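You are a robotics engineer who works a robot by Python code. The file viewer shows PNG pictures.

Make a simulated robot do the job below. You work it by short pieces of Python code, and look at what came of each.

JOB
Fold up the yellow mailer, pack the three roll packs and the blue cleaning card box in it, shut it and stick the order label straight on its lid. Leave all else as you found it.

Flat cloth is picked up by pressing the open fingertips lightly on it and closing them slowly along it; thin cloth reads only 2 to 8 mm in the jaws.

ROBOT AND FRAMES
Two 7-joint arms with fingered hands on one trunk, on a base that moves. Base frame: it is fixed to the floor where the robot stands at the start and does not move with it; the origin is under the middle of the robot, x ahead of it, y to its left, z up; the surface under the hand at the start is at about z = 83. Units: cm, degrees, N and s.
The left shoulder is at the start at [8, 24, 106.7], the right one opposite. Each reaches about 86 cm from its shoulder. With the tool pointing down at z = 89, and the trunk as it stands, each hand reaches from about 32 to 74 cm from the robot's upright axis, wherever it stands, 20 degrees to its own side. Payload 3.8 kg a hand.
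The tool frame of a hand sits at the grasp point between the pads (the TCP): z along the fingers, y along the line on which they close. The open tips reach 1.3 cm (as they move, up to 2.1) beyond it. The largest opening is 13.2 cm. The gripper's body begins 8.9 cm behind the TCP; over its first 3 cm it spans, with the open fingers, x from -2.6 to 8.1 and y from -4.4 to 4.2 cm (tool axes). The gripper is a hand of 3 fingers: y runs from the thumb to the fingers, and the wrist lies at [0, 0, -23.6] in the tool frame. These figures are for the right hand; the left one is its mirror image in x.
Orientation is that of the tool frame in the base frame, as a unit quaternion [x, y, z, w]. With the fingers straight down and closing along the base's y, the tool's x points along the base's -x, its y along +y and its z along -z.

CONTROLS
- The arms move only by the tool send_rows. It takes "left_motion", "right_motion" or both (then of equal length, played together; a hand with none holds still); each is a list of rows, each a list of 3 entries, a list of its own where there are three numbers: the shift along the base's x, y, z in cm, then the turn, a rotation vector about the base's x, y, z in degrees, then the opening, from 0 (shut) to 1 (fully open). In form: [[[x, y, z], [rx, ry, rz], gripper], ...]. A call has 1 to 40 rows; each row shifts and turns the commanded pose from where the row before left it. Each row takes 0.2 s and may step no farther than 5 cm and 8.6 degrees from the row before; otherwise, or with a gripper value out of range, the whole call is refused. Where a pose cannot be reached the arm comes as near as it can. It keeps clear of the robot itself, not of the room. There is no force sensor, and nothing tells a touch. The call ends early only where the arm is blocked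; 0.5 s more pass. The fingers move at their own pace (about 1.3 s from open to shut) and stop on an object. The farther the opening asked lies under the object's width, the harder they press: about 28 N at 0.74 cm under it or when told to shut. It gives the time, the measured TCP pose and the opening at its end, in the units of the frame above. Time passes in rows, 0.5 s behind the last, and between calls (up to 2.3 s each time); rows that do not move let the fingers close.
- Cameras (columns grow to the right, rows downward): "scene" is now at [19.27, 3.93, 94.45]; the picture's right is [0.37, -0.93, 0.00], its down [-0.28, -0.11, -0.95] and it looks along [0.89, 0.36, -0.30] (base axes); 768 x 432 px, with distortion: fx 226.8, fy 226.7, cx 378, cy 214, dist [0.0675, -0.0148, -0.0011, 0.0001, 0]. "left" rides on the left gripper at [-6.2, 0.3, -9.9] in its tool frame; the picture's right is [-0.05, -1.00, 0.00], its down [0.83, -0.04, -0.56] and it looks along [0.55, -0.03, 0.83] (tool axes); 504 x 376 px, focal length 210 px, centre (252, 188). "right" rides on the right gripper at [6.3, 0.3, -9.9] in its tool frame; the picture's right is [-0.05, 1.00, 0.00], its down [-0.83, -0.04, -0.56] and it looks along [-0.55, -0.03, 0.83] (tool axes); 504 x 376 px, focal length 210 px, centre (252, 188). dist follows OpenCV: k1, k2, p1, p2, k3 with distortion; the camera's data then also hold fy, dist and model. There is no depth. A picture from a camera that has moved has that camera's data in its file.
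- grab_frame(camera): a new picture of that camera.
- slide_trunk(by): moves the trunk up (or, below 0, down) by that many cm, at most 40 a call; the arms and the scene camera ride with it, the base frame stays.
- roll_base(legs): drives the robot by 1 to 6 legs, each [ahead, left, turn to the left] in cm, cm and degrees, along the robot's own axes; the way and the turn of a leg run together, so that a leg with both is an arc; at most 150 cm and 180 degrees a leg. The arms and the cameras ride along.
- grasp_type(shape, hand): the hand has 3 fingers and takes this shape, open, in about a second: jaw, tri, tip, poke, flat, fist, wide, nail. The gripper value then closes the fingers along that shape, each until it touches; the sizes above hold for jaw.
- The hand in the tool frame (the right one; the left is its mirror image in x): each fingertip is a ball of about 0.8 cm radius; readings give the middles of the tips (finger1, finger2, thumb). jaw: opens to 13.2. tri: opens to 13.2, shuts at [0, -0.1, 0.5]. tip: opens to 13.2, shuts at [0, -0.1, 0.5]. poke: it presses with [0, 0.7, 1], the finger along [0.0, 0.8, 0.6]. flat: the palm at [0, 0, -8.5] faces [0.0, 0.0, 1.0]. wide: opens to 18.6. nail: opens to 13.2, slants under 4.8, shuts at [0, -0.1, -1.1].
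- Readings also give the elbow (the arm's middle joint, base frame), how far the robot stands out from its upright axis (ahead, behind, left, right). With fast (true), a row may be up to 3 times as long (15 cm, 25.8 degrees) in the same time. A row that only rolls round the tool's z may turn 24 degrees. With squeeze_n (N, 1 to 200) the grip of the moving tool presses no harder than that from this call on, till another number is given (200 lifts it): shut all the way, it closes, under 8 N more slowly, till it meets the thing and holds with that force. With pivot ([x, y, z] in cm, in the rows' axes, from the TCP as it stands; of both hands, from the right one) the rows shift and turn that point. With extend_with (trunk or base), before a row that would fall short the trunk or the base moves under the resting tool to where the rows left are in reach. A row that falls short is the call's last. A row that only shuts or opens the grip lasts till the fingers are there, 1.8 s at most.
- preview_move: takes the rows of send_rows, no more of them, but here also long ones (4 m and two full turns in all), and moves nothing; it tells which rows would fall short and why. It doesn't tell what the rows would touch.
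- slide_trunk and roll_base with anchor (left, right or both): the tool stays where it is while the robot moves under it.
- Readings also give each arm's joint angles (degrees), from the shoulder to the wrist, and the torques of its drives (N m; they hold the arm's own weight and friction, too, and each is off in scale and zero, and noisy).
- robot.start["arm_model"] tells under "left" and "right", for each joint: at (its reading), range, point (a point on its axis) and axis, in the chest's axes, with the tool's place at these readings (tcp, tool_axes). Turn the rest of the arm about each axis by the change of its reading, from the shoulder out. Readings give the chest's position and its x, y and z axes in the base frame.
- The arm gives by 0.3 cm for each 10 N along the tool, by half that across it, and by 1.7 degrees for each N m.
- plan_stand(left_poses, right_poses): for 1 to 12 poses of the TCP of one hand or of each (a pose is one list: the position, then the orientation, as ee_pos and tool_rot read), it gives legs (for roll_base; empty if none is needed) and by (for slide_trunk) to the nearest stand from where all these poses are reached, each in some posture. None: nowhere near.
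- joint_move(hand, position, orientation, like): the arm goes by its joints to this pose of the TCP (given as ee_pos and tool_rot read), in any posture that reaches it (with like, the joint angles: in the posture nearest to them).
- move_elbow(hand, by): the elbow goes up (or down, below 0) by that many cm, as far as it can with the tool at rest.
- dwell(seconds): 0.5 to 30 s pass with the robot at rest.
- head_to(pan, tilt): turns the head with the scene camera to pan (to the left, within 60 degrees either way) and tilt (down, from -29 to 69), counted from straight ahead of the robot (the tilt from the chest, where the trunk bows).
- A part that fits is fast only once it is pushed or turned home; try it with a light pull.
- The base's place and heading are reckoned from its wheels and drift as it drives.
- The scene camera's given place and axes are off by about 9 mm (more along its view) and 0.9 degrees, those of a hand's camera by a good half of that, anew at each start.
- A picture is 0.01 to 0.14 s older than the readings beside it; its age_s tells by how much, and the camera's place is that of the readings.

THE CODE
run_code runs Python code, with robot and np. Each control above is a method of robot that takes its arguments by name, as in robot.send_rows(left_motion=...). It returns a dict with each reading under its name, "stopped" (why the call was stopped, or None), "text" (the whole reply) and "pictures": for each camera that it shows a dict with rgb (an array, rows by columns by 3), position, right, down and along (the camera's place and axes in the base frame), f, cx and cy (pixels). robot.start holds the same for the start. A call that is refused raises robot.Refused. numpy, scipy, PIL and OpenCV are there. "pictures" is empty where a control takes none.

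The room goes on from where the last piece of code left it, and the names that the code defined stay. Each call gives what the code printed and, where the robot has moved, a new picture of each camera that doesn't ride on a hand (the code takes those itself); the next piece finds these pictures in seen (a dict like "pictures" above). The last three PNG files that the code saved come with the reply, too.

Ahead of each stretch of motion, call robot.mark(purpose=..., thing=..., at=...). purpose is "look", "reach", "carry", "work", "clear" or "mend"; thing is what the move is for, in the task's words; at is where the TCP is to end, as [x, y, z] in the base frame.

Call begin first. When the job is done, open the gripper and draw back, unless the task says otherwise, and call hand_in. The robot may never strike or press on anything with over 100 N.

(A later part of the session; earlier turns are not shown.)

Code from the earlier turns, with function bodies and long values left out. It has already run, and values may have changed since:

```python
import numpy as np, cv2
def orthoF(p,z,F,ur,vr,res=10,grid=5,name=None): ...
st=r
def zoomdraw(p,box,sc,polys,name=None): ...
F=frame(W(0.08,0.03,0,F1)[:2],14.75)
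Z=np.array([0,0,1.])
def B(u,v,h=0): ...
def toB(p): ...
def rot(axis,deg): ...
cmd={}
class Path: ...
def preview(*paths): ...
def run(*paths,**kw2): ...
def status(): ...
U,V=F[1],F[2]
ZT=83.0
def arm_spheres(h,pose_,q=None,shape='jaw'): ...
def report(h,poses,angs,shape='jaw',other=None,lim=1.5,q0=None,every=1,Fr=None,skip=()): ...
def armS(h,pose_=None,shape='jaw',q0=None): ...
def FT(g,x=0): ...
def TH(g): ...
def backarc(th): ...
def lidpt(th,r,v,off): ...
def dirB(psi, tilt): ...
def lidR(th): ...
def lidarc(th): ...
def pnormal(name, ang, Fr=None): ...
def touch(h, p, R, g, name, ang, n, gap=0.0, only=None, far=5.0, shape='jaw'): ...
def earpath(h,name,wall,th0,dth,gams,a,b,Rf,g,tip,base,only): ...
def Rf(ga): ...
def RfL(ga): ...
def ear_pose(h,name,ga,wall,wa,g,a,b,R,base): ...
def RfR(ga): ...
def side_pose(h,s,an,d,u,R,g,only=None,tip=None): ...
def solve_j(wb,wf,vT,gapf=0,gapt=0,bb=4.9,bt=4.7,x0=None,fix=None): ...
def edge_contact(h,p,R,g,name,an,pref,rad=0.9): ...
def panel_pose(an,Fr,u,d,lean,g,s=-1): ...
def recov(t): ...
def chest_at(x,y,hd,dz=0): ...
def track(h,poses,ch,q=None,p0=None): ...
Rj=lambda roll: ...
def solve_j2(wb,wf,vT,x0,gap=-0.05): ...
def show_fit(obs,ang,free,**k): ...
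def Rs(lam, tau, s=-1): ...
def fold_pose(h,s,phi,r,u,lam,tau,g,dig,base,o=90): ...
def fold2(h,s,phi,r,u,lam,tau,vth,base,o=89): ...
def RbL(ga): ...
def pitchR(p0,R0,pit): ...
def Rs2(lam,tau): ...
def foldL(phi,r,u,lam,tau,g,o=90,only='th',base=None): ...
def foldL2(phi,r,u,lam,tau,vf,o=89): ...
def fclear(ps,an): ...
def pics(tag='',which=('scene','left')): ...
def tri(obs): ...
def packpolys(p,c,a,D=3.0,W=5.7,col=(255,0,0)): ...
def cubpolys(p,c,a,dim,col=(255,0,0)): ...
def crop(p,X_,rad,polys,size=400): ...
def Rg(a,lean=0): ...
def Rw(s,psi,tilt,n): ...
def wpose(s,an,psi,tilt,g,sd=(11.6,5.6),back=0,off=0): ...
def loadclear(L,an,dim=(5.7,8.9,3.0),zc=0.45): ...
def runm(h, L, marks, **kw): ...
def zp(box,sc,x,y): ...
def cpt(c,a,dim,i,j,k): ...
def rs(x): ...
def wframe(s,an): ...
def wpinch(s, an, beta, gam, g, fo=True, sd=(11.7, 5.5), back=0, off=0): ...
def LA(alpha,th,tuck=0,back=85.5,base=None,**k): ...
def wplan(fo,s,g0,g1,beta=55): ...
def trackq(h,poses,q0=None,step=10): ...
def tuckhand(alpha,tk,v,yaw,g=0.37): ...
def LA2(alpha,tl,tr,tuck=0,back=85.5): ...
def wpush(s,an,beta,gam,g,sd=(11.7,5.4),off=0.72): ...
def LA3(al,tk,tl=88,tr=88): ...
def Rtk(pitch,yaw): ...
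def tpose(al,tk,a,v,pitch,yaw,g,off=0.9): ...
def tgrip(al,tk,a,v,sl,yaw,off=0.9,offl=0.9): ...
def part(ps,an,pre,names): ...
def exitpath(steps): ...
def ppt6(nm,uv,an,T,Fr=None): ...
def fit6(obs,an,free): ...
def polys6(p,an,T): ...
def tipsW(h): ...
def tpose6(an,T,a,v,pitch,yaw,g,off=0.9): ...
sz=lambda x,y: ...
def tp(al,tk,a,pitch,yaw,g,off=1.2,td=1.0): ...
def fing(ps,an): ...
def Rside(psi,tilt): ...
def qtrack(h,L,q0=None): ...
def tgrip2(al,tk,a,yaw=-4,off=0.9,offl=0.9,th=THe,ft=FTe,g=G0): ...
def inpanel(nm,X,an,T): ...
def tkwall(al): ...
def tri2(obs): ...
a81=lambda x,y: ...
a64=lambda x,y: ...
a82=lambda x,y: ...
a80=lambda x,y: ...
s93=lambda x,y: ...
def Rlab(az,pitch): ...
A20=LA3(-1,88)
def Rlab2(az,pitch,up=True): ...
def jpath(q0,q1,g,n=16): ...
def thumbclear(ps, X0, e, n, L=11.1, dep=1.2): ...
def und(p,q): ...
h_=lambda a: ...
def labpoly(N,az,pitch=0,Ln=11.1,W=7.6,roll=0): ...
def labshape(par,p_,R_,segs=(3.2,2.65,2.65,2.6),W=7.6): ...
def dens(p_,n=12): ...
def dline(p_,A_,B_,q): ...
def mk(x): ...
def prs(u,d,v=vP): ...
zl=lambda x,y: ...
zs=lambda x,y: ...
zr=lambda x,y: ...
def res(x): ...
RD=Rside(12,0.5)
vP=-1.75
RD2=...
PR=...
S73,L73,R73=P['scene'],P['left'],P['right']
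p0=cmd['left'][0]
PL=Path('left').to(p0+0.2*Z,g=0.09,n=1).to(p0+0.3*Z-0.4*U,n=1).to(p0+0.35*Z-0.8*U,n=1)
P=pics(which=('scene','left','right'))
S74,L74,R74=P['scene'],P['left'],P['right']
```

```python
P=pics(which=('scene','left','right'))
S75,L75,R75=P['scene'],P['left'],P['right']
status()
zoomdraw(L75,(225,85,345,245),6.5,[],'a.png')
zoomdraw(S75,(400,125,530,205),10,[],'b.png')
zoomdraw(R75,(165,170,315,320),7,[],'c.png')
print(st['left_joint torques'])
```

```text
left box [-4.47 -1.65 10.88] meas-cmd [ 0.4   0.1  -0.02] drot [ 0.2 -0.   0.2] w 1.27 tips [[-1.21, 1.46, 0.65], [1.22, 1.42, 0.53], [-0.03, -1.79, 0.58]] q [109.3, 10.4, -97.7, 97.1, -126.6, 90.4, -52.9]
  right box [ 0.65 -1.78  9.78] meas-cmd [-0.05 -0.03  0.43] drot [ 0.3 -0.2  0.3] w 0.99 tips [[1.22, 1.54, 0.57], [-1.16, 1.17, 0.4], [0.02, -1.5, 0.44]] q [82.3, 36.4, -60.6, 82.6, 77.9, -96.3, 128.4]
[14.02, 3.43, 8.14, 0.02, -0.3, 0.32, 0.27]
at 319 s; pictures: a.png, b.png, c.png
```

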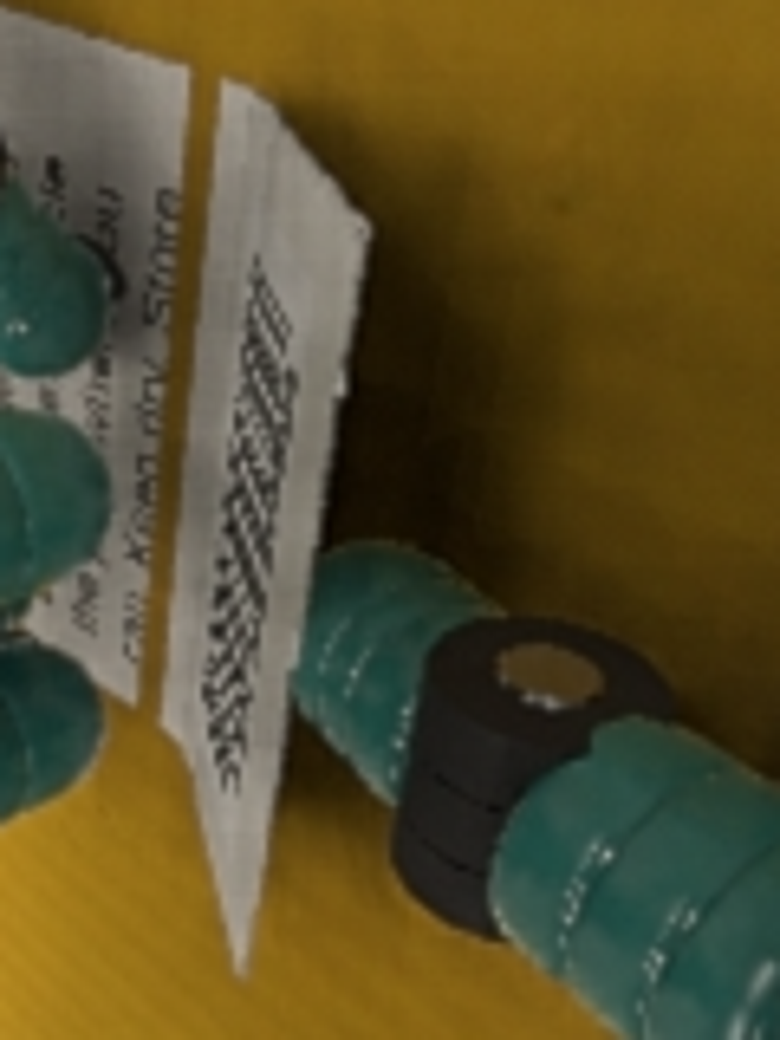

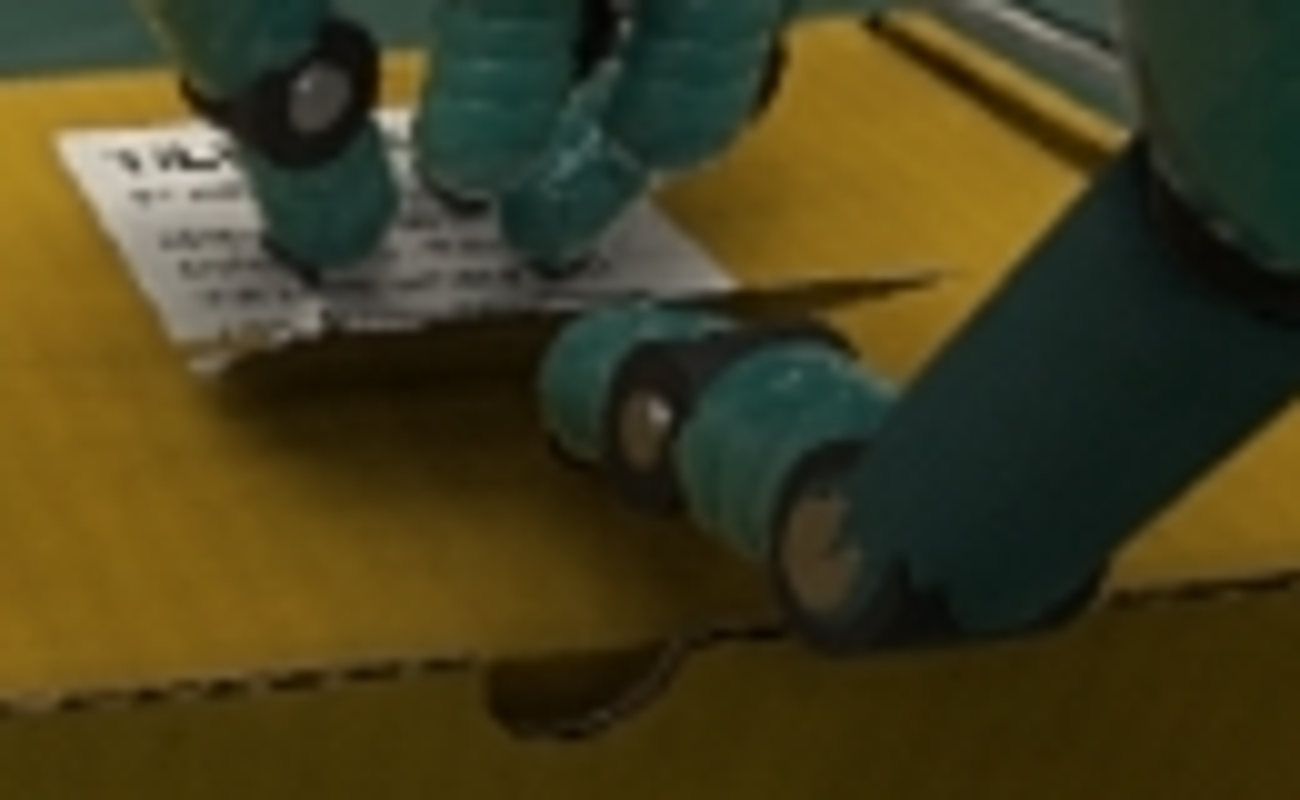

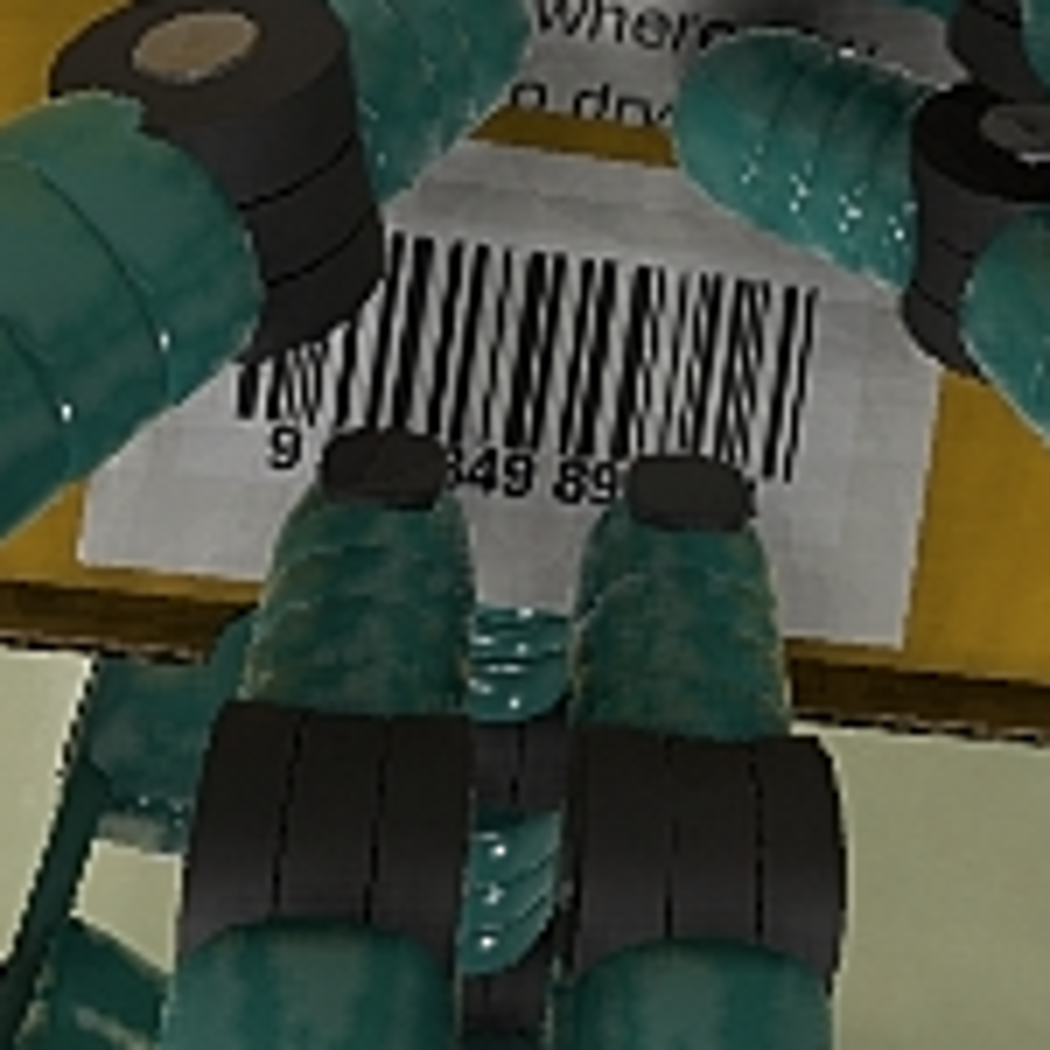

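```python
zl=lambda x,y:zp((225,85),6.5,x,y); zr=lambda x,y:zp((165,170),7,x,y); zs=lambda x,y:zp((400,125),10,x,y)
nr=tri2([(L75,zl(373,228)),(R75,zr(900,648))]); nl=tri2([(L75,zl(241,980)),(R75,zr(80,561))]); print(toB(nr[0]).round(2),nr[1],toB(nl[0]).round(2),nl[1])
thw=toB(tipsW('left')[2]); print('thumb',thw.round(2))
z2=lambda x,y:zp((0,0),2,x,y)
nr0=tri2([(L73,z2(522,243)),(R73,z2(601,528))]); nl0=tri2([(L73,z2(501,478)),(R73,z2(347,503))]); print(toB(nr0[0]).round(2),nr0[1],toB(nl0[0]).round(2),nl0[1])
print('thumb before',toB(B(-4.04,-1.87,10.6)+Rlab(4,42)@np.array([0.04,-1.18,0.32])).round(2))
for Lx,Rx,a_,b_ in ((L73,R73,(390,158),(715,141)),(L74,R74,(392,153),(709,157))):
    t_=tri2([(Lx,z2(*a_)),(Rx,z2(*b_))]); print('far right',toB(t_[0]).round(2),t_[1])
orthoF(R75,ZT+8.2,F,(-11,11),(-15,15),res=36,grid=2,name='a.png')
orthoF(R73,ZT+8.2,F,(-11,11),(-15,15),res=36,grid=2,name='b.png')
```

```text
[-5.59 -5.65  9.93] [0.3, 0.2] [-5.25  2.17  9.95] [1.9, 2.1]
thumb [-5.24 -1.68  9.16]
[-4.65 -5.66 10.66] [1.3, 0.9] [-4.51  2.02 10.58] [2.0, 2.4]
thumb before [-4.59 -1.84  9.51]
far right [ 5.88 -5.86  8.05] [0.3, 0.4]
far right [ 5.75 -5.93  8.  ] [0.4, 0.7]
at 319 s; pictures: a.png, b.png
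```

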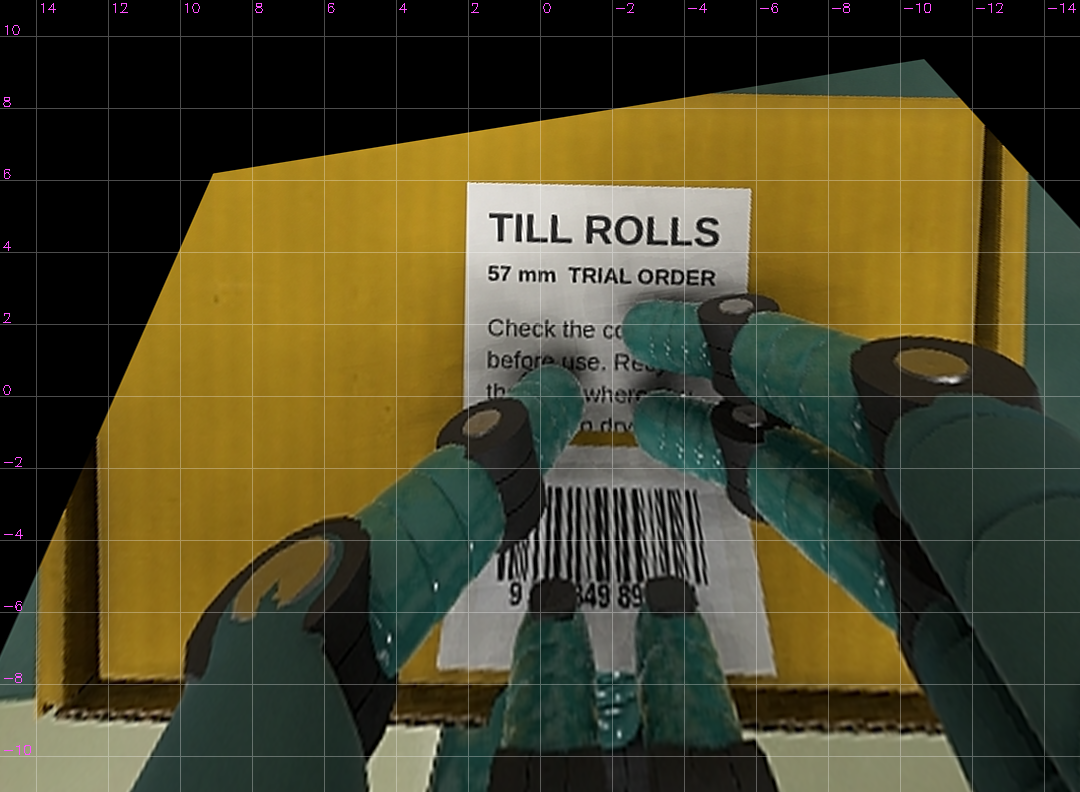

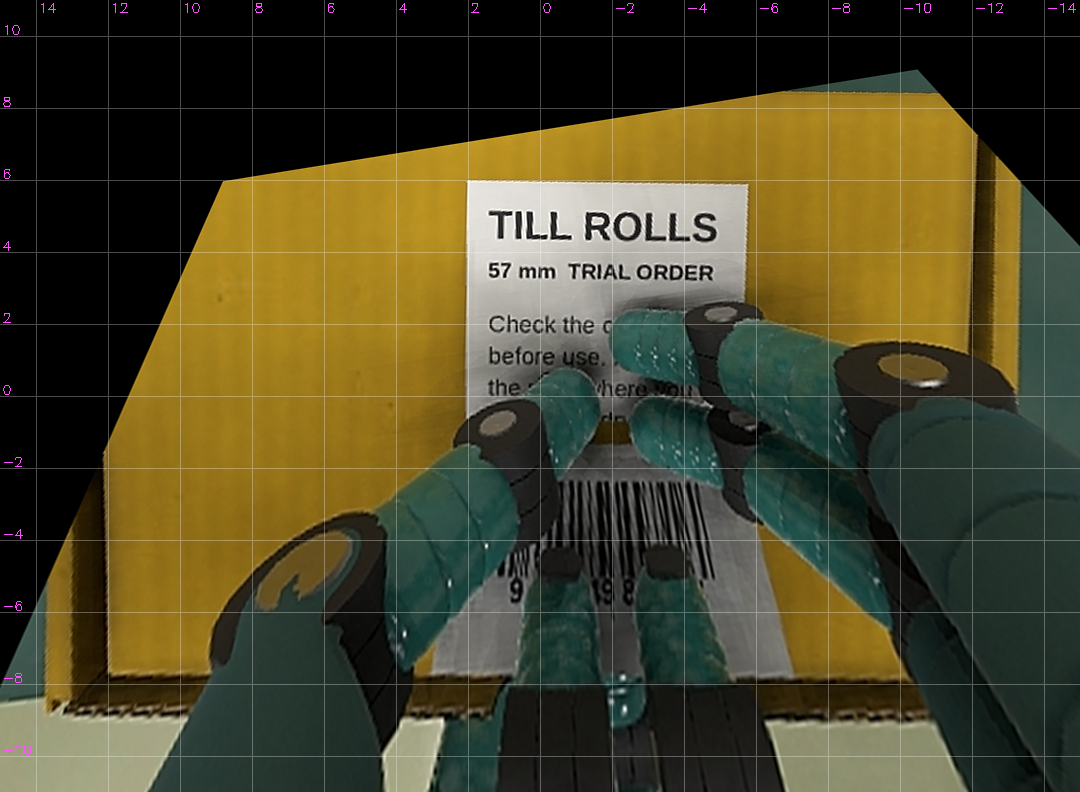

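```python
thb=B(-5.2,-1.72,9.2)       # thumb ball now
PL=Path('left'); PR=Path('right')
PL.to(cmd['left'][0]+0.25*U,n=1).wait(2)
PR.to(B(4.1,vP,9.42),n=3)
for k,(pt,g,du,dh) in enumerate(((49,0.10,0,0.05),(56,0.11,0,0.1),(63,0.12,-0.05,0.15),(70,0.13,-0.1,0.2),(77,0.14,-0.2,0.25))):
    PL.to(thb+du*U+dh*Z,Rlab(4.0,pt),g,n=1,tip=(0,-0.95-6.6*g,0.4))
PR.wait(5)
qr=qtrack('right',PR.L)
oth=[arm_spheres('right',PR.L[i],qr[i,:7]) for i in range(len(PR.L))]
report('left',PL.L,A20,lim=2.5,other=oth)
preview(PL,PR)
pe=PL.L[-1]; print([toB(pe[0]+pe[1]@t).round(2) for t in (FT(pe[2]),TH(pe[2]))])
```

```text
0 [-4.6 -1.7 10.9] q [109, 10, -97, 97, -126, 91, -53]  {'front': (0.97, 'thm'), 'lid': (0.31, 'thd'), 'tuck': (1.21, 'thm'), 'other': (1.79, 'f1p')}
1 [-4.6 -1.7 10.9] q [109, 10, -97, 97, -126, 91, -53]  {'front': (0.97, 'thm'), 'lid': (0.31, 'thd'), 'tuck': (1.21, 'thm')}
2 [-4.6 -1.7 10.9] q [109, 10, -97, 97, -126, 91, -53]  {'front': (0.97, 'thm'), 'lid': (0.31, 'thd'), 'tuck': (1.21, 'thm')}
3 [-4.2 -1.7 10.6] q [108, 13, -95, 96, -122, 87, -58]  {'front': (1.15, 'thm'), 'lid': (0.05, 'thd'), 'tuck': (1.33, 'thm')}
4 [-4.  -1.7 10.6] q [107, 15, -92, 93, -116, 84, -65]  {'front': (1.63, 'thm'), 'lid': (0.09, 'thd'), 'tuck': (1.72, 'thm'), 'other': (2.22, 'f1p')}
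5 [-3.9 -1.7 10.5] q [106, 17, -89, 90, -110, 82, -71]  {'front': (2.01, 'thm'), 'lid': (0.12, 'thd'), 'tuck': (1.97, 'thd'), 'other': (1.36, 'wrist')}
6 [-3.7 -1.7 10.4] q [105, 18, -86, 85, -104, 81, -78]  {'front': (2.34, 'thd'), 'lid': (0.15, 'thd'), 'tuck': (2.1, 'thd'), 'other': (-0.54, 'wrist')}
7 [-3.7 -1.7 10.3] q [103, 18, -84, 80, -97, 81, -85]  {'front': (2.43, 'thd'), 'lid': (0.19, 'thd'), 'tuck': (2.13, 'thd'), 'other': (-2.05, 'wrist')}
8 rows: every row is in reach
left fingertips at the last pose, as now bent (base frame): [[34.5, -3.7, 93.0], [34.3, -1.4, 93.1], [31.3, -2.8, 92.4]]
right fingertips at the last pose, as now bent (base frame): [[41.9, -3.3, 91.9], [39.5, -3.6, 92.0], [40.0, -0.7, 92.0]]
[array([-1.82, -1.68, 10.17]), array([-5.29, -1.72,  9.42])]
at 319 s; pictures: scene
```

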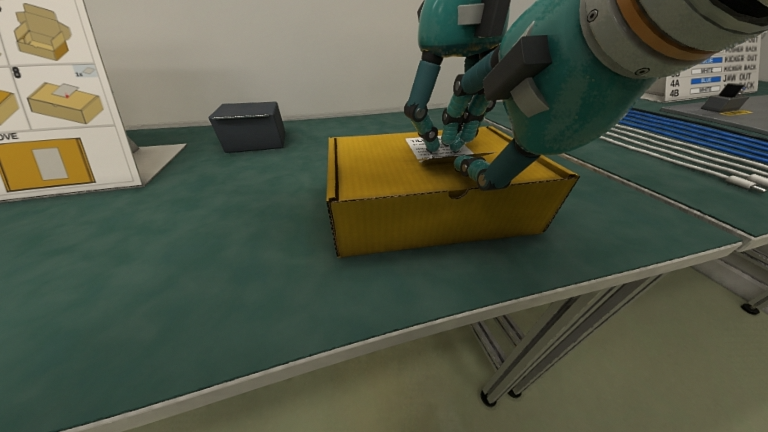

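```python
def RL3(pt,lean): return rot(U,-lean)@Rlab(4.0,pt)      # lean>0: wrist to the left
print(toB(B(0,0,0)-23.6*RL3(70,15)[:,2]).round(1))
RD3=rot(U,20)@RD2; print(toB(B(0,0,0)-23.6*RD3[:,2]).round(1))
ftip=np.array([0,1.2,0.43])
PR=Path('right').to(B(3.6,-3.3,8.85),RD3,n=3,tip=ftip).wait(6)
PL=Path('left').to(cmd['left'][0]+0.25*U,n=1).wait(2)
for k,(pt,ln,g,du,dh) in enumerate(((49,2,0.10,0,0.1),(56,4,0.11,0,0.2),(63,6,0.12,-0.03,0.25),(70,8,0.13,-0.06,0.3),(77,10,0.14,-0.1,0.33),(84,10,0.15,-0.2,0.35))):
    PL.to(thb+du*U+dh*Z,RL3(pt,ln),g,n=1,tip=(0,-0.95-6.6*g,0.4))
qr=qtrack('right',PR.L)
oth=[arm_spheres('right',PR.L[i],qr[i,:7]) for i in range(len(PR.L))]
report('left',PL.L,A20,lim=3.5,other=oth)
report('right',PR.L[:3],A20,lim=2)
preview(PL,PR)
pe=PL.L[-1]; print([toB(pe[0]+pe[1]@t).round(2) for t in (FT(pe[2],1.2),FT(pe[2],-1.2),TH(pe[2]))])
```

```text
[-8.1  5.7 21.4]
[-0.3 -7.5 22.4]
0 [-4.6 -1.7 10.9] q [109, 10, -97, 97, -126, 91, -53]  {'front': (0.97, 'thm'), 'lid': (0.31, 'thd'), 'tuck': (1.21, 'thm'), 'other': (1.58, 'f1p')}
1 [-4.6 -1.7 10.9] q [109, 10, -97, 97, -126, 91, -53]  {'front': (0.97, 'thm'), 'lid': (0.31, 'thd'), 'tuck': (1.21, 'thm'), 'other': (2.53, 'f1p')}
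2 [-4.6 -1.7 10.9] q [109, 10, -97, 97, -126, 91, -53]  {'front': (0.97, 'thm'), 'lid': (0.31, 'thd'), 'tuck': (1.21, 'thm')}
3 [-4.2 -1.7 10.7] q [108, 14, -94, 97, -123, 86, -57]  {'front': (1.2, 'thm'), 'lid': (0.1, 'thd'), 'tuck': (1.38, 'thm'), 'other': (3.26, 'f1p')}
4 [-4.  -1.6 10.7] q [107, 18, -91, 96, -118, 82, -61]  {'front': (1.72, 'thm'), 'lid': (0.19, 'thd'), 'tuck': (1.82, 'thm'), 'other': (2.81, 'f2m')}
5 [-3.9 -1.6 10.6] q [105, 21, -88, 95, -113, 78, -67]  {'front': (2.11, 'thm'), 'lid': (0.22, 'thd'), 'tuck': (2.05, 'thd'), 'other': (1.86, 'f2p')}
6 [-3.7 -1.6 10.5] q [103, 23, -85, 92, -107, 75, -73]  {'front': (2.43, 'thd'), 'lid': (0.25, 'thd'), 'tuck': (2.19, 'thd'), 'other': (0.96, 'f2p')}
7 [-3.6 -1.6 10.3] q [100, 25, -83, 89, -101, 72, -81]  {'front': (2.55, 'thd'), 'lid': (0.27, 'thd'), 'tuck': (2.25, 'thd'), 'other': (0.06, 'f2p')}
8 [-3.5 -1.6 10.1] q [99, 24, -80, 83, -94, 73, -89]  {'front': (2.55, 'thd'), 'lid': (0.28, 'thd'), 'tuck': (2.18, 'thd'), 'other': (-0.66, 'f2p')}
0 [ 1.6 -1.9  9.4] q [80, 38, -58, 81, 80, -93, 124]  {'lid': (-0.5, 'f2d')}
1 [ 2.5 -2.1  9.5] q [78, 39, -54, 78, 84, -90, 120]  {'lid': (-0.59, 'f2d')}
2 [ 3.3 -2.3  9.6] q [76, 39, -51, 75, 87, -87, 115]  {'lid': (-0.66, 'f2d')}
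9 rows: every row is in reach
left fingertips at the last pose, as now bent (base frame): [[34.6, -3.7, 92.9], [34.4, -1.3, 92.6], [31.4, -2.8, 92.5]]
right fingertips at the last pose, as now bent (base frame): [[41.2, -3.7, 91.8], [38.8, -4.0, 91.7], [39.3, -1.3, 92.8]]
[array([-1.64, -0.44,  9.63]), array([-1.62, -2.81, 10.04]), array([-5.3 , -1.73,  9.51])]
at 319 s; pictures: scene
```

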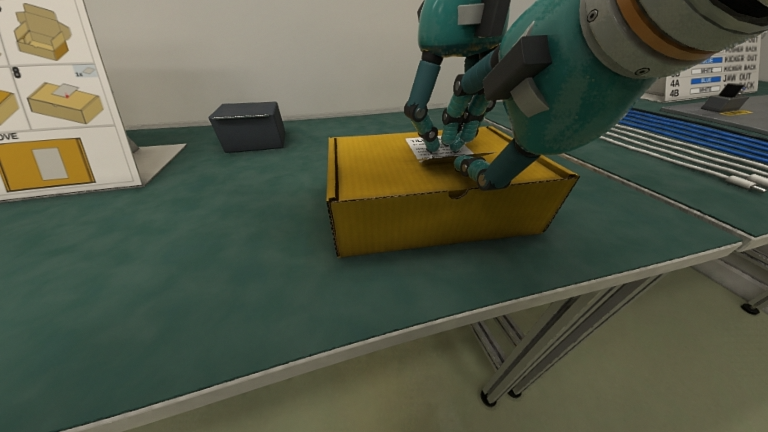

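```python
PR=Path('right').to(B(4.3,-4.4,8.9),RD3,n=3,tip=ftip).wait(5)
PL=Path('left').to(cmd['left'][0]+0.25*U,n=1).wait(2)
for k,(pt,ln,g,du,dh) in enumerate(((49,2,0.11,0,0.1),(56,4,0.13,0,0.2),(63,6,0.15,-0.05,0.25),(70,8,0.16,-0.15,0.3),(76,9,0.17,-0.3,0.33))):
    PL.to(thb+du*U+dh*Z,RL3(pt,ln),g,n=1,tip=(0,-0.95-6.6*g,0.4))
qr=qtrack('right',PR.L)
oth=[arm_spheres('right',PR.L[i],qr[i,:7]) for i in range(len(PR.L))]
report('left',PL.L,A20,lim=2.5,other=oth)
preview(PL,PR)
```

```text
0 [-4.6 -1.7 10.9] q [109, 10, -97, 97, -126, 91, -53]  {'front': (0.97, 'thm'), 'lid': (0.31, 'thd'), 'tuck': (1.21, 'thm'), 'other': (1.83, 'f1p')}
1 [-4.6 -1.7 10.9] q [109, 10, -97, 97, -126, 91, -53]  {'front': (0.97, 'thm'), 'lid': (0.31, 'thd'), 'tuck': (1.21, 'thm')}
2 [-4.6 -1.7 10.9] q [109, 10, -97, 97, -126, 91, -53]  {'front': (0.97, 'thm'), 'lid': (0.31, 'thd'), 'tuck': (1.21, 'thm')}
3 [-4.2 -1.7 10.7] q [108, 14, -94, 97, -123, 86, -57]  {'front': (1.22, 'thm'), 'lid': (0.1, 'thd'), 'tuck': (1.39, 'thm')}
4 [-3.9 -1.6 10.7] q [107, 18, -91, 96, -118, 82, -62]  {'front': (1.75, 'thm'), 'lid': (0.19, 'thd'), 'tuck': (1.84, 'thm')}
5 [-3.7 -1.6 10.7] q [105, 21, -88, 95, -113, 78, -67]  {'front': (2.14, 'thm'), 'lid': (0.22, 'thd'), 'tuck': (2.06, 'thd'), 'other': (2.27, 'f1p')}
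6 [-3.6 -1.6 10.5] q [103, 23, -85, 92, -107, 75, -74]  {'front': (2.39, 'thd'), 'lid': (0.26, 'thd'), 'tuck': (2.13, 'thd'), 'other': (1.44, 'f1p')}
7 [-3.6 -1.6 10.4] q [101, 24, -83, 89, -102, 73, -80]  {'front': (2.38, 'thd'), 'lid': (0.28, 'thd'), 'tuck': (2.09, 'thd'), 'other': (0.8, 'f1p')}
8 rows: every row is in reach
left fingertips at the last pose, as now bent (base frame): [[34.6, -3.6, 93.4], [34.4, -1.3, 93.1], [31.4, -2.8, 92.5]]
right fingertips at the last pose, as now bent (base frame): [[42.0, -4.7, 91.8], [39.6, -5.1, 91.8], [40.0, -2.3, 92.8]]
at 319 s; pictures: scene
```

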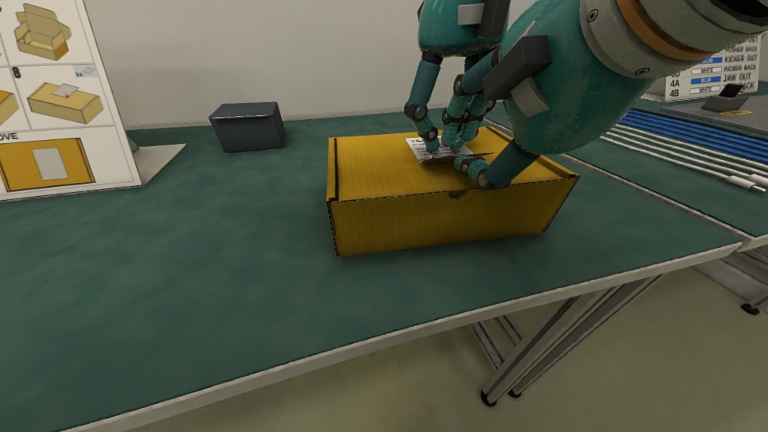

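```python
PL.L=PL.L[:7]; PR.L=PR.L[:7]
robot.mark(purpose='clear',thing='order label',at=[float(x) for x in PL.L[-1][0]])
r=run(PL,PR)
P=pics(which=('scene','left','right'))
S76,L76,R76=P['scene'],P['left'],P['right']
print([toB(t).round(2) for t in tipsW('left')],[toB(t).round(2) for t in tipsW('right')],st['left_joint torques'])
```

```text
t 320.5 rows 7 stopped: None
  left box [-3.45 -1.64 10.62] meas-cmd [ 0.15 -0.08  0.07] drot [ 0.4  0.3 -0. ] w 2.09 tips [[-1.15, 1.96, 0.64], [1.21, 1.82, 0.63], [0.0, -2.02, 0.48]] q [102.7, 22.9, -85.4, 91.3, -106.7, 74.7, -74.4]
  right box [ 3.96 -3.32 10.01] meas-cmd [-0.09  0.1   0.33] drot [ 0.4 -0.1  0.1] w 0.97 tips [[1.19, 1.2, 0.49], [-1.13, 1.1, 0.37], [-0.04, -1.38, 0.36]] q [76.0, 39.5, -50.5, 72.6, 87.5, -87.6, 112.3]
[array([-1.37, -2.74, 10.83]), array([-1.54, -0.41, 10.48]), array([-5.19, -1.81,  9.5 ])] [array([ 5.38, -4.04,  9.27]), array([ 3.09, -4.44,  9.22]), array([ 3.63, -1.94, 10.1 ])] [14.87, 5.29, 7.33, -1.03, -0.41, -0.1, 0.28]
at 320 s; pictures: scene, s.png, l.png, r.png
```

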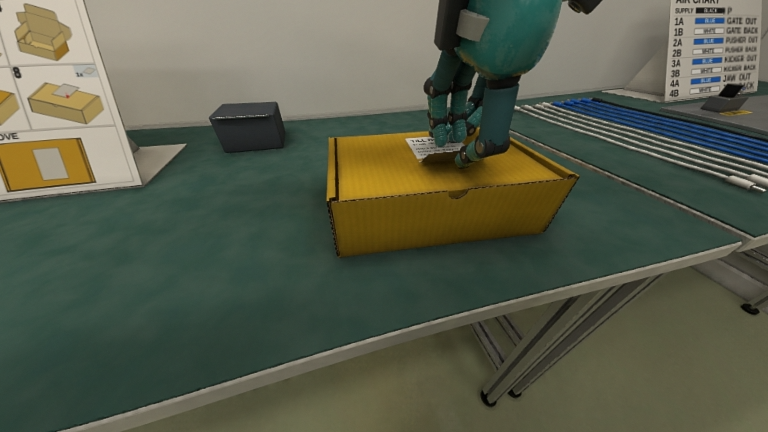

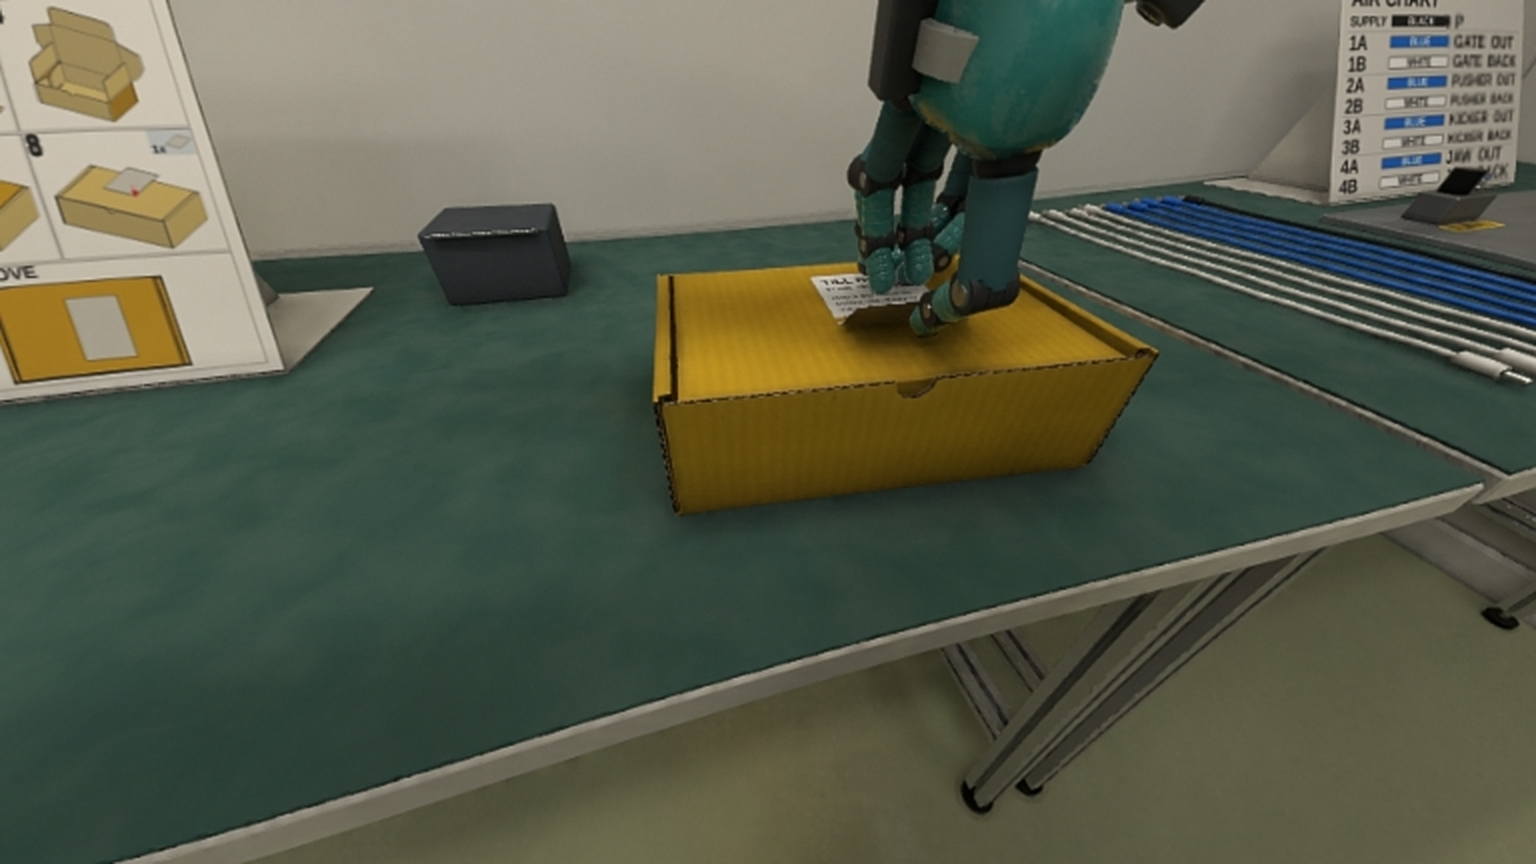

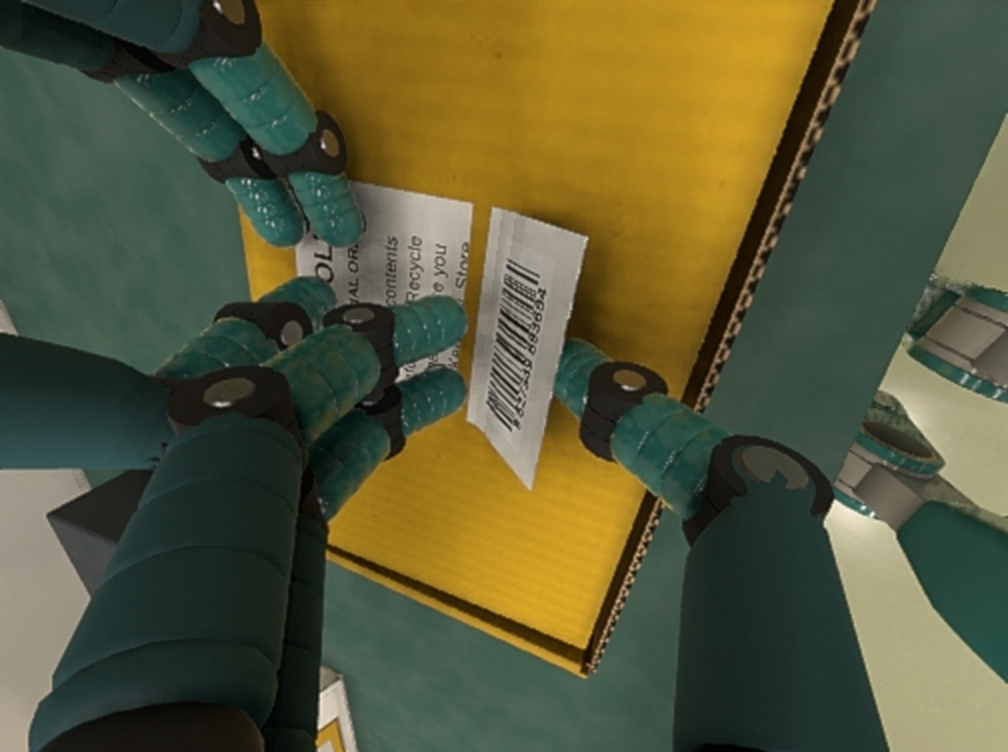

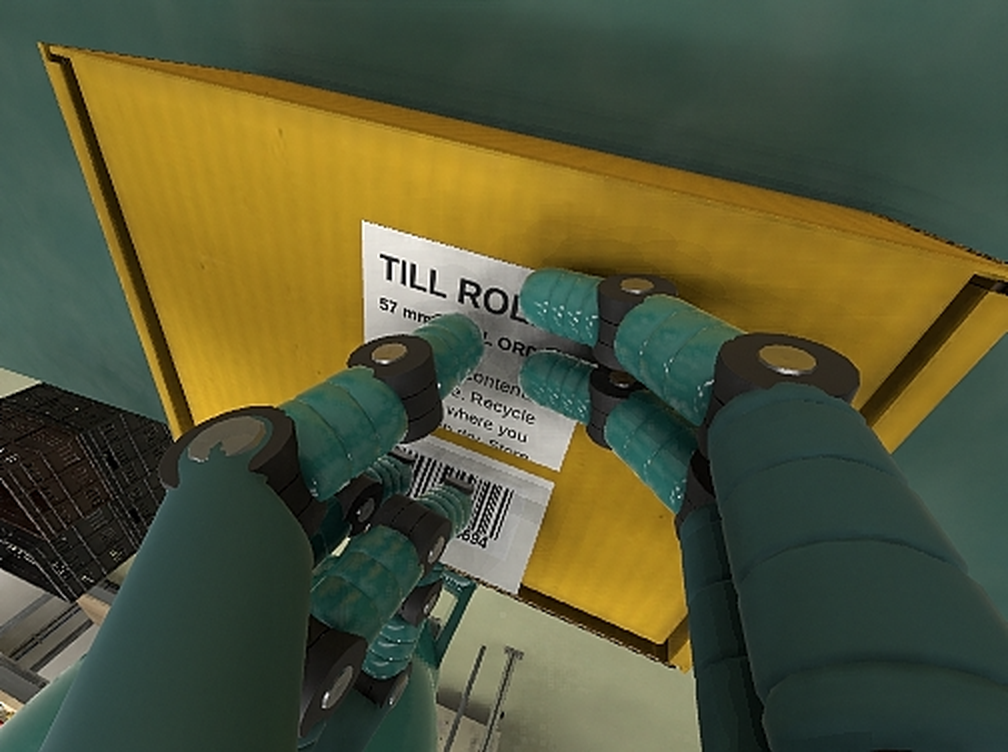

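```python
p0=cmd['left'][0]
PL=Path('left').to(p0-0.35*U-0.03*Z,n=1).to(p0-0.75*U-0.05*Z,n=1)
r=runm('left',PL.L,[(0,'clear','order label')])
P=pics(which=('scene','left','right'))
S77,L77,R77=P['scene'],P['left'],P['right']
print([toB(t).round(2) for t in tipsW('left')],[toB(t).round(2) for t in tipsW('right')],st['left_joint torques'])
```

```text
t 321.3 rows 2 stopped: None
  left box [-4.32 -1.65 10.55] meas-cmd [ 0.03 -0.09  0.05] drot [0.3 0.1 0.2] w 2.09 tips [[-1.15, 1.96, 0.64], [1.21, 1.82, 0.63], [0.0, -2.02, 0.48]] q [102.8, 22.8, -85.5, 92.7, -107.2, 75.1, -72.8]
  right box [ 3.87 -3.42 10.1 ] meas-cmd [-0.17  0.01  0.42] drot [ 0.4 -0.1  0.2] w 0.91 tips [[1.26, 1.33, 0.61], [-1.18, 1.2, 0.51], [-0.04, -1.38, 0.36]] q [76.0, 39.5, -50.5, 72.6, 87.5, -87.6, 112.3]
[array([-2.24, -2.74, 10.77]), array([-2.41, -0.41, 10.41]), array([-6.05, -1.83,  9.42])] [array([ 5.39, -4.2 ,  9.21]), array([ 2.98, -4.59,  9.14]), array([ 3.55, -2.03, 10.19])] [15.13, 4.26, 7.5, -1.38, -0.28, -0.04, 0.21]
at 321 s; pictures: scene, s.png, l.png, r.png
```

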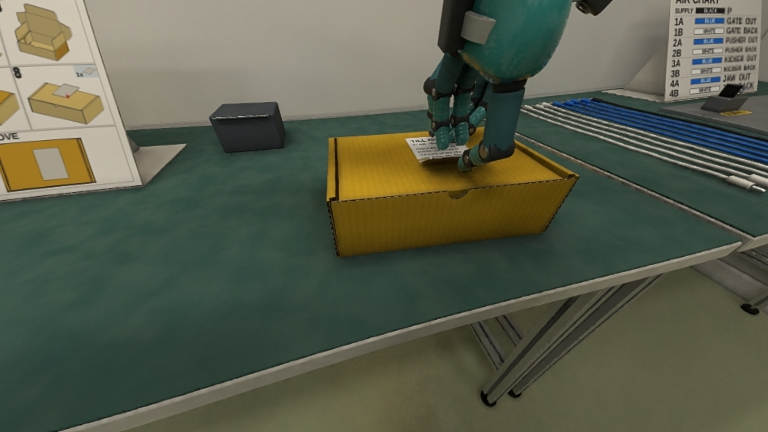

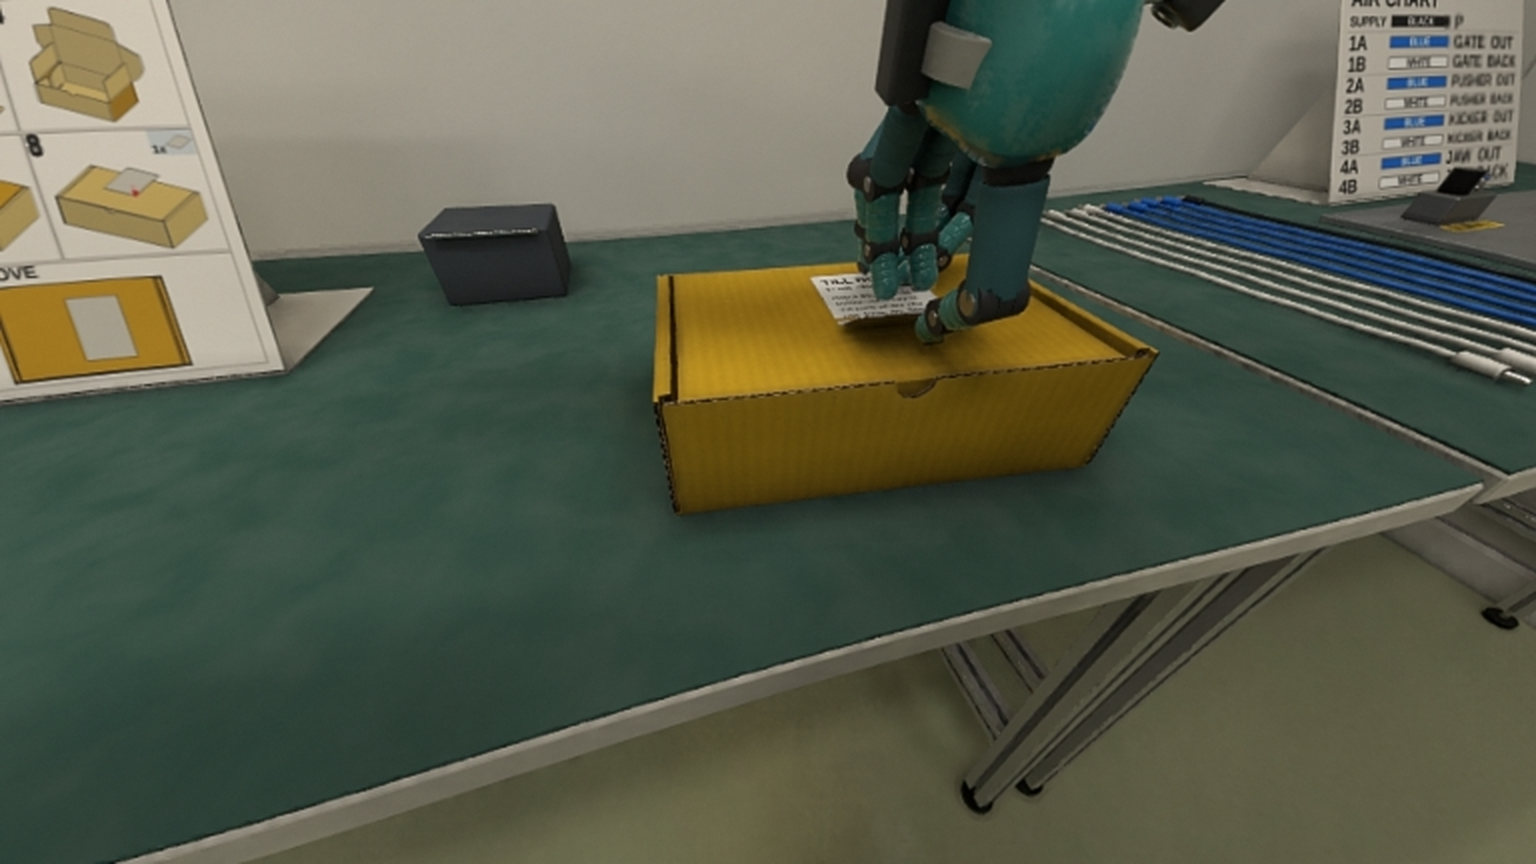

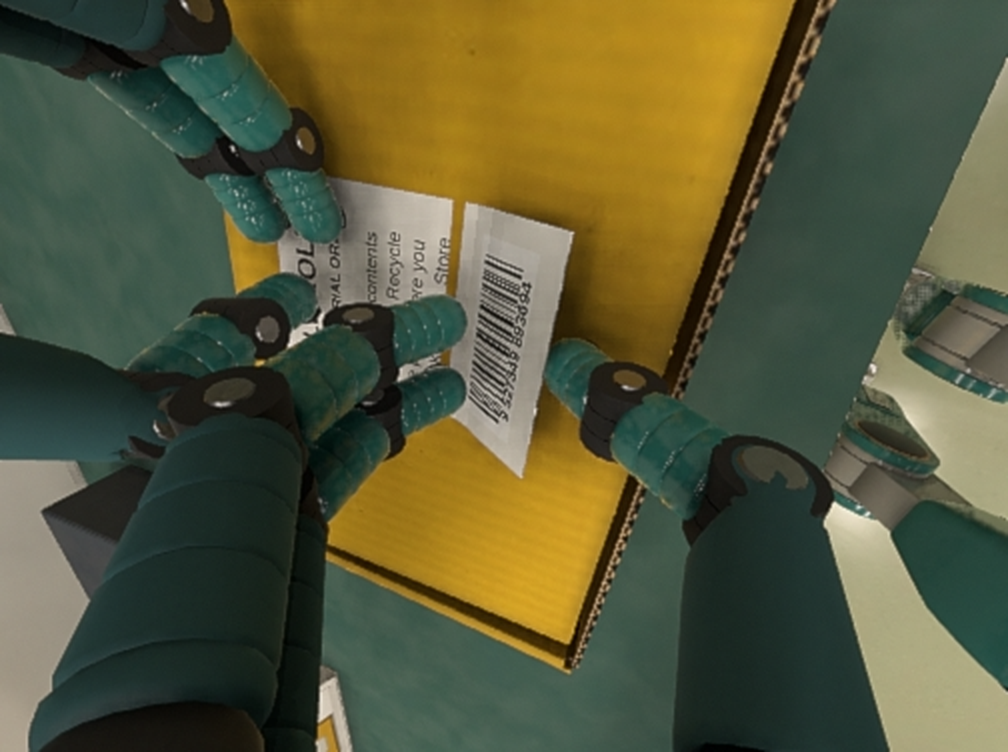

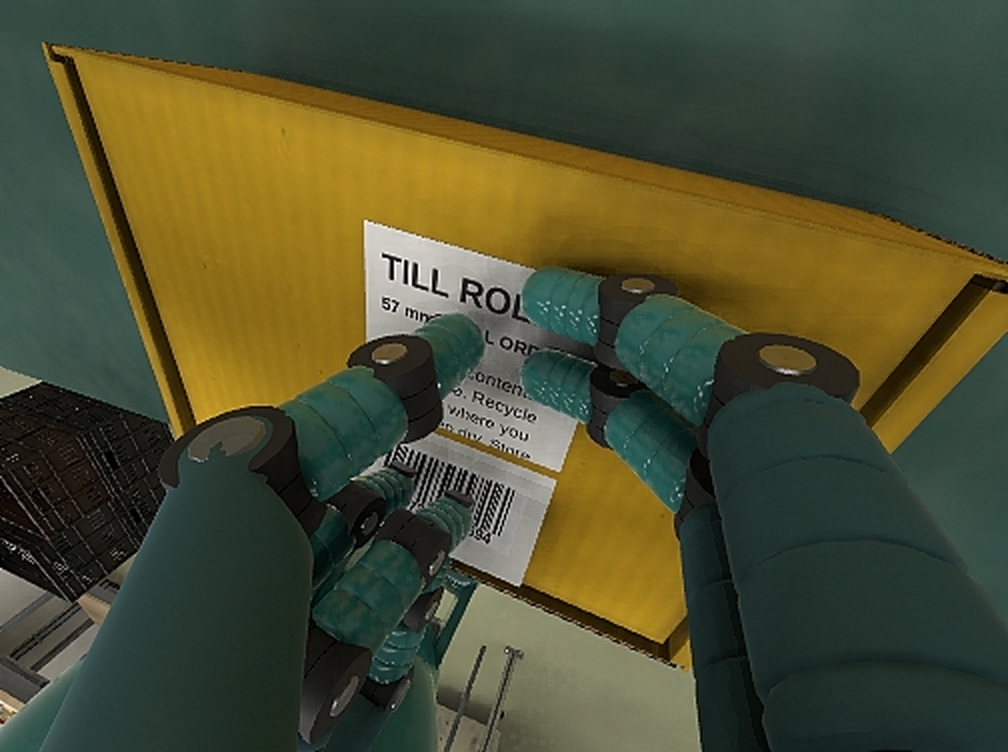

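```python
p0=cmd['left'][0]
PL=Path('left').to(p0-1.1*U+0.3*Z,n=1).curve([p0-2.5*U+3*Z+1*V,B(-7,10,19),B(-6,24,20)],RL3(60,9),0.7,n=8,r0=0.25)
report('left',PL.L,A20,lim=2.5,other=armS('right'))
preview(PL)
```

```text
0 [-5.5 -1.6 10.8] q [103, 23, -85, 95, -108, 76, -70]  {'front': (1.11, 'thd'), 'lid': (0.54, 'thd'), 'tuck': (0.95, 'thd')}
1 [-6.3  0.8 13.2] q [105, 28, -84, 102, -106, 78, -69]  {}
2 [-6.5  3.8 14.9] q [105, 34, -83, 108, -104, 79, -68]  {}
3 [-6.6  7.  16.3] q [106, 39, -82, 115, -105, 80, -67]  {}
4 [-6.6 10.3 17.5] q [106, 46, -82, 121, -106, 80, -66]  {}
5 [-6.6 13.7 18.4] q [106, 52, -82, 127, -106, 80, -66]  {}
6 [-6.4 17.1 19.1] q [105, 59, -81, 132, -107, 80, -67]  {}
7 [-6.2 20.5 19.7] q [104, 66, -81, 137, -109, 79, -69]  {}
8 [-6. 24. 20.] q [103, 73, -81, 141, -110, 77, -72]  {}
9 rows: every row is in reach
left fingertips at the last pose, as now bent (base frame): [[31.1, 21.9, 103.6], [30.9, 24.2, 103.2], [27.6, 22.5, 101.7]]
at 321 s; pictures: scene
```

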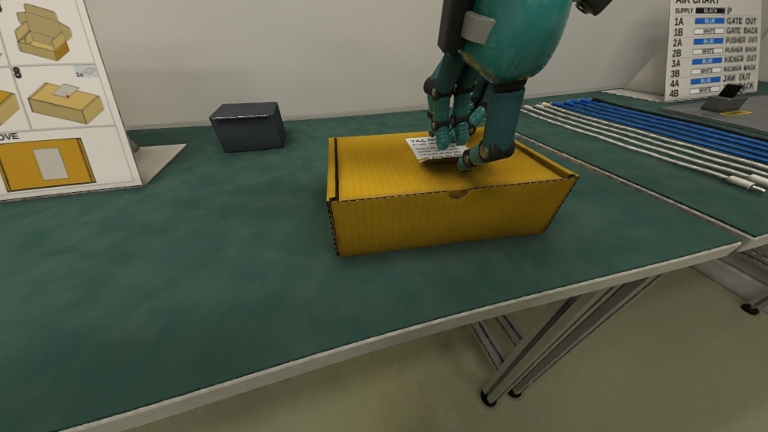

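```python
PL=Path('left').to(p0-1.1*U+0.3*Z,n=1).curve([p0-2.5*U+3*Z+1*V,B(-5,10,19),B(-1,21,20)],RL3(60,9),0.8,n=8,r0=0.25)
report('left',PL.L,A20,lim=2.5,other=armS('right'),every=4)
Lall=list(PL.L)
r=runm('left',Lall[:2],[(0,'clear','order label')])
P=pics(which=('scene','left'))
S78,L78=P['scene'],P['left']
```

```text
0 [-5.5 -1.6 10.8] q [103, 23, -85, 95, -108, 76, -70]  {'front': (1.11, 'thd'), 'lid': (0.54, 'thd'), 'tuck': (0.95, 'thd')}
4 [-4.6  9.1 17.3] q [106, 44, -82, 116, -106, 79, -70]  {}
8 [-1. 21. 20.] q [103, 67, -82, 129, -110, 75, -78]  {}
t 322.3 rows 2 stopped: None
  left box [-5.71  0.52 13.12] meas-cmd [ 0.21 -0.07  0.07] drot [0.3 0.1 0.2] w 2.1 tips [[-1.15, 1.96, 0.64], [1.21, 1.82, 0.63], [0.0, -2.02, 0.48]] q [104.5, 27.5, -83.9, 100.4, -105.5, 77.5, -70.1]
  right box [ 3.88 -3.44 10.13] meas-cmd [-0.17 -0.01  0.45] drot [ 0.4 -0.1  0.1] w 0.87 tips [[1.16, 1.35, 0.52], [-1.18, 1.2, 0.51], [-0.04, -1.38, 0.36]] q [76.1, 39.4, -50.5, 72.5, 87.6, -87.6, 112.3]
at 322 s; pictures: scene, s.png, l.png
```

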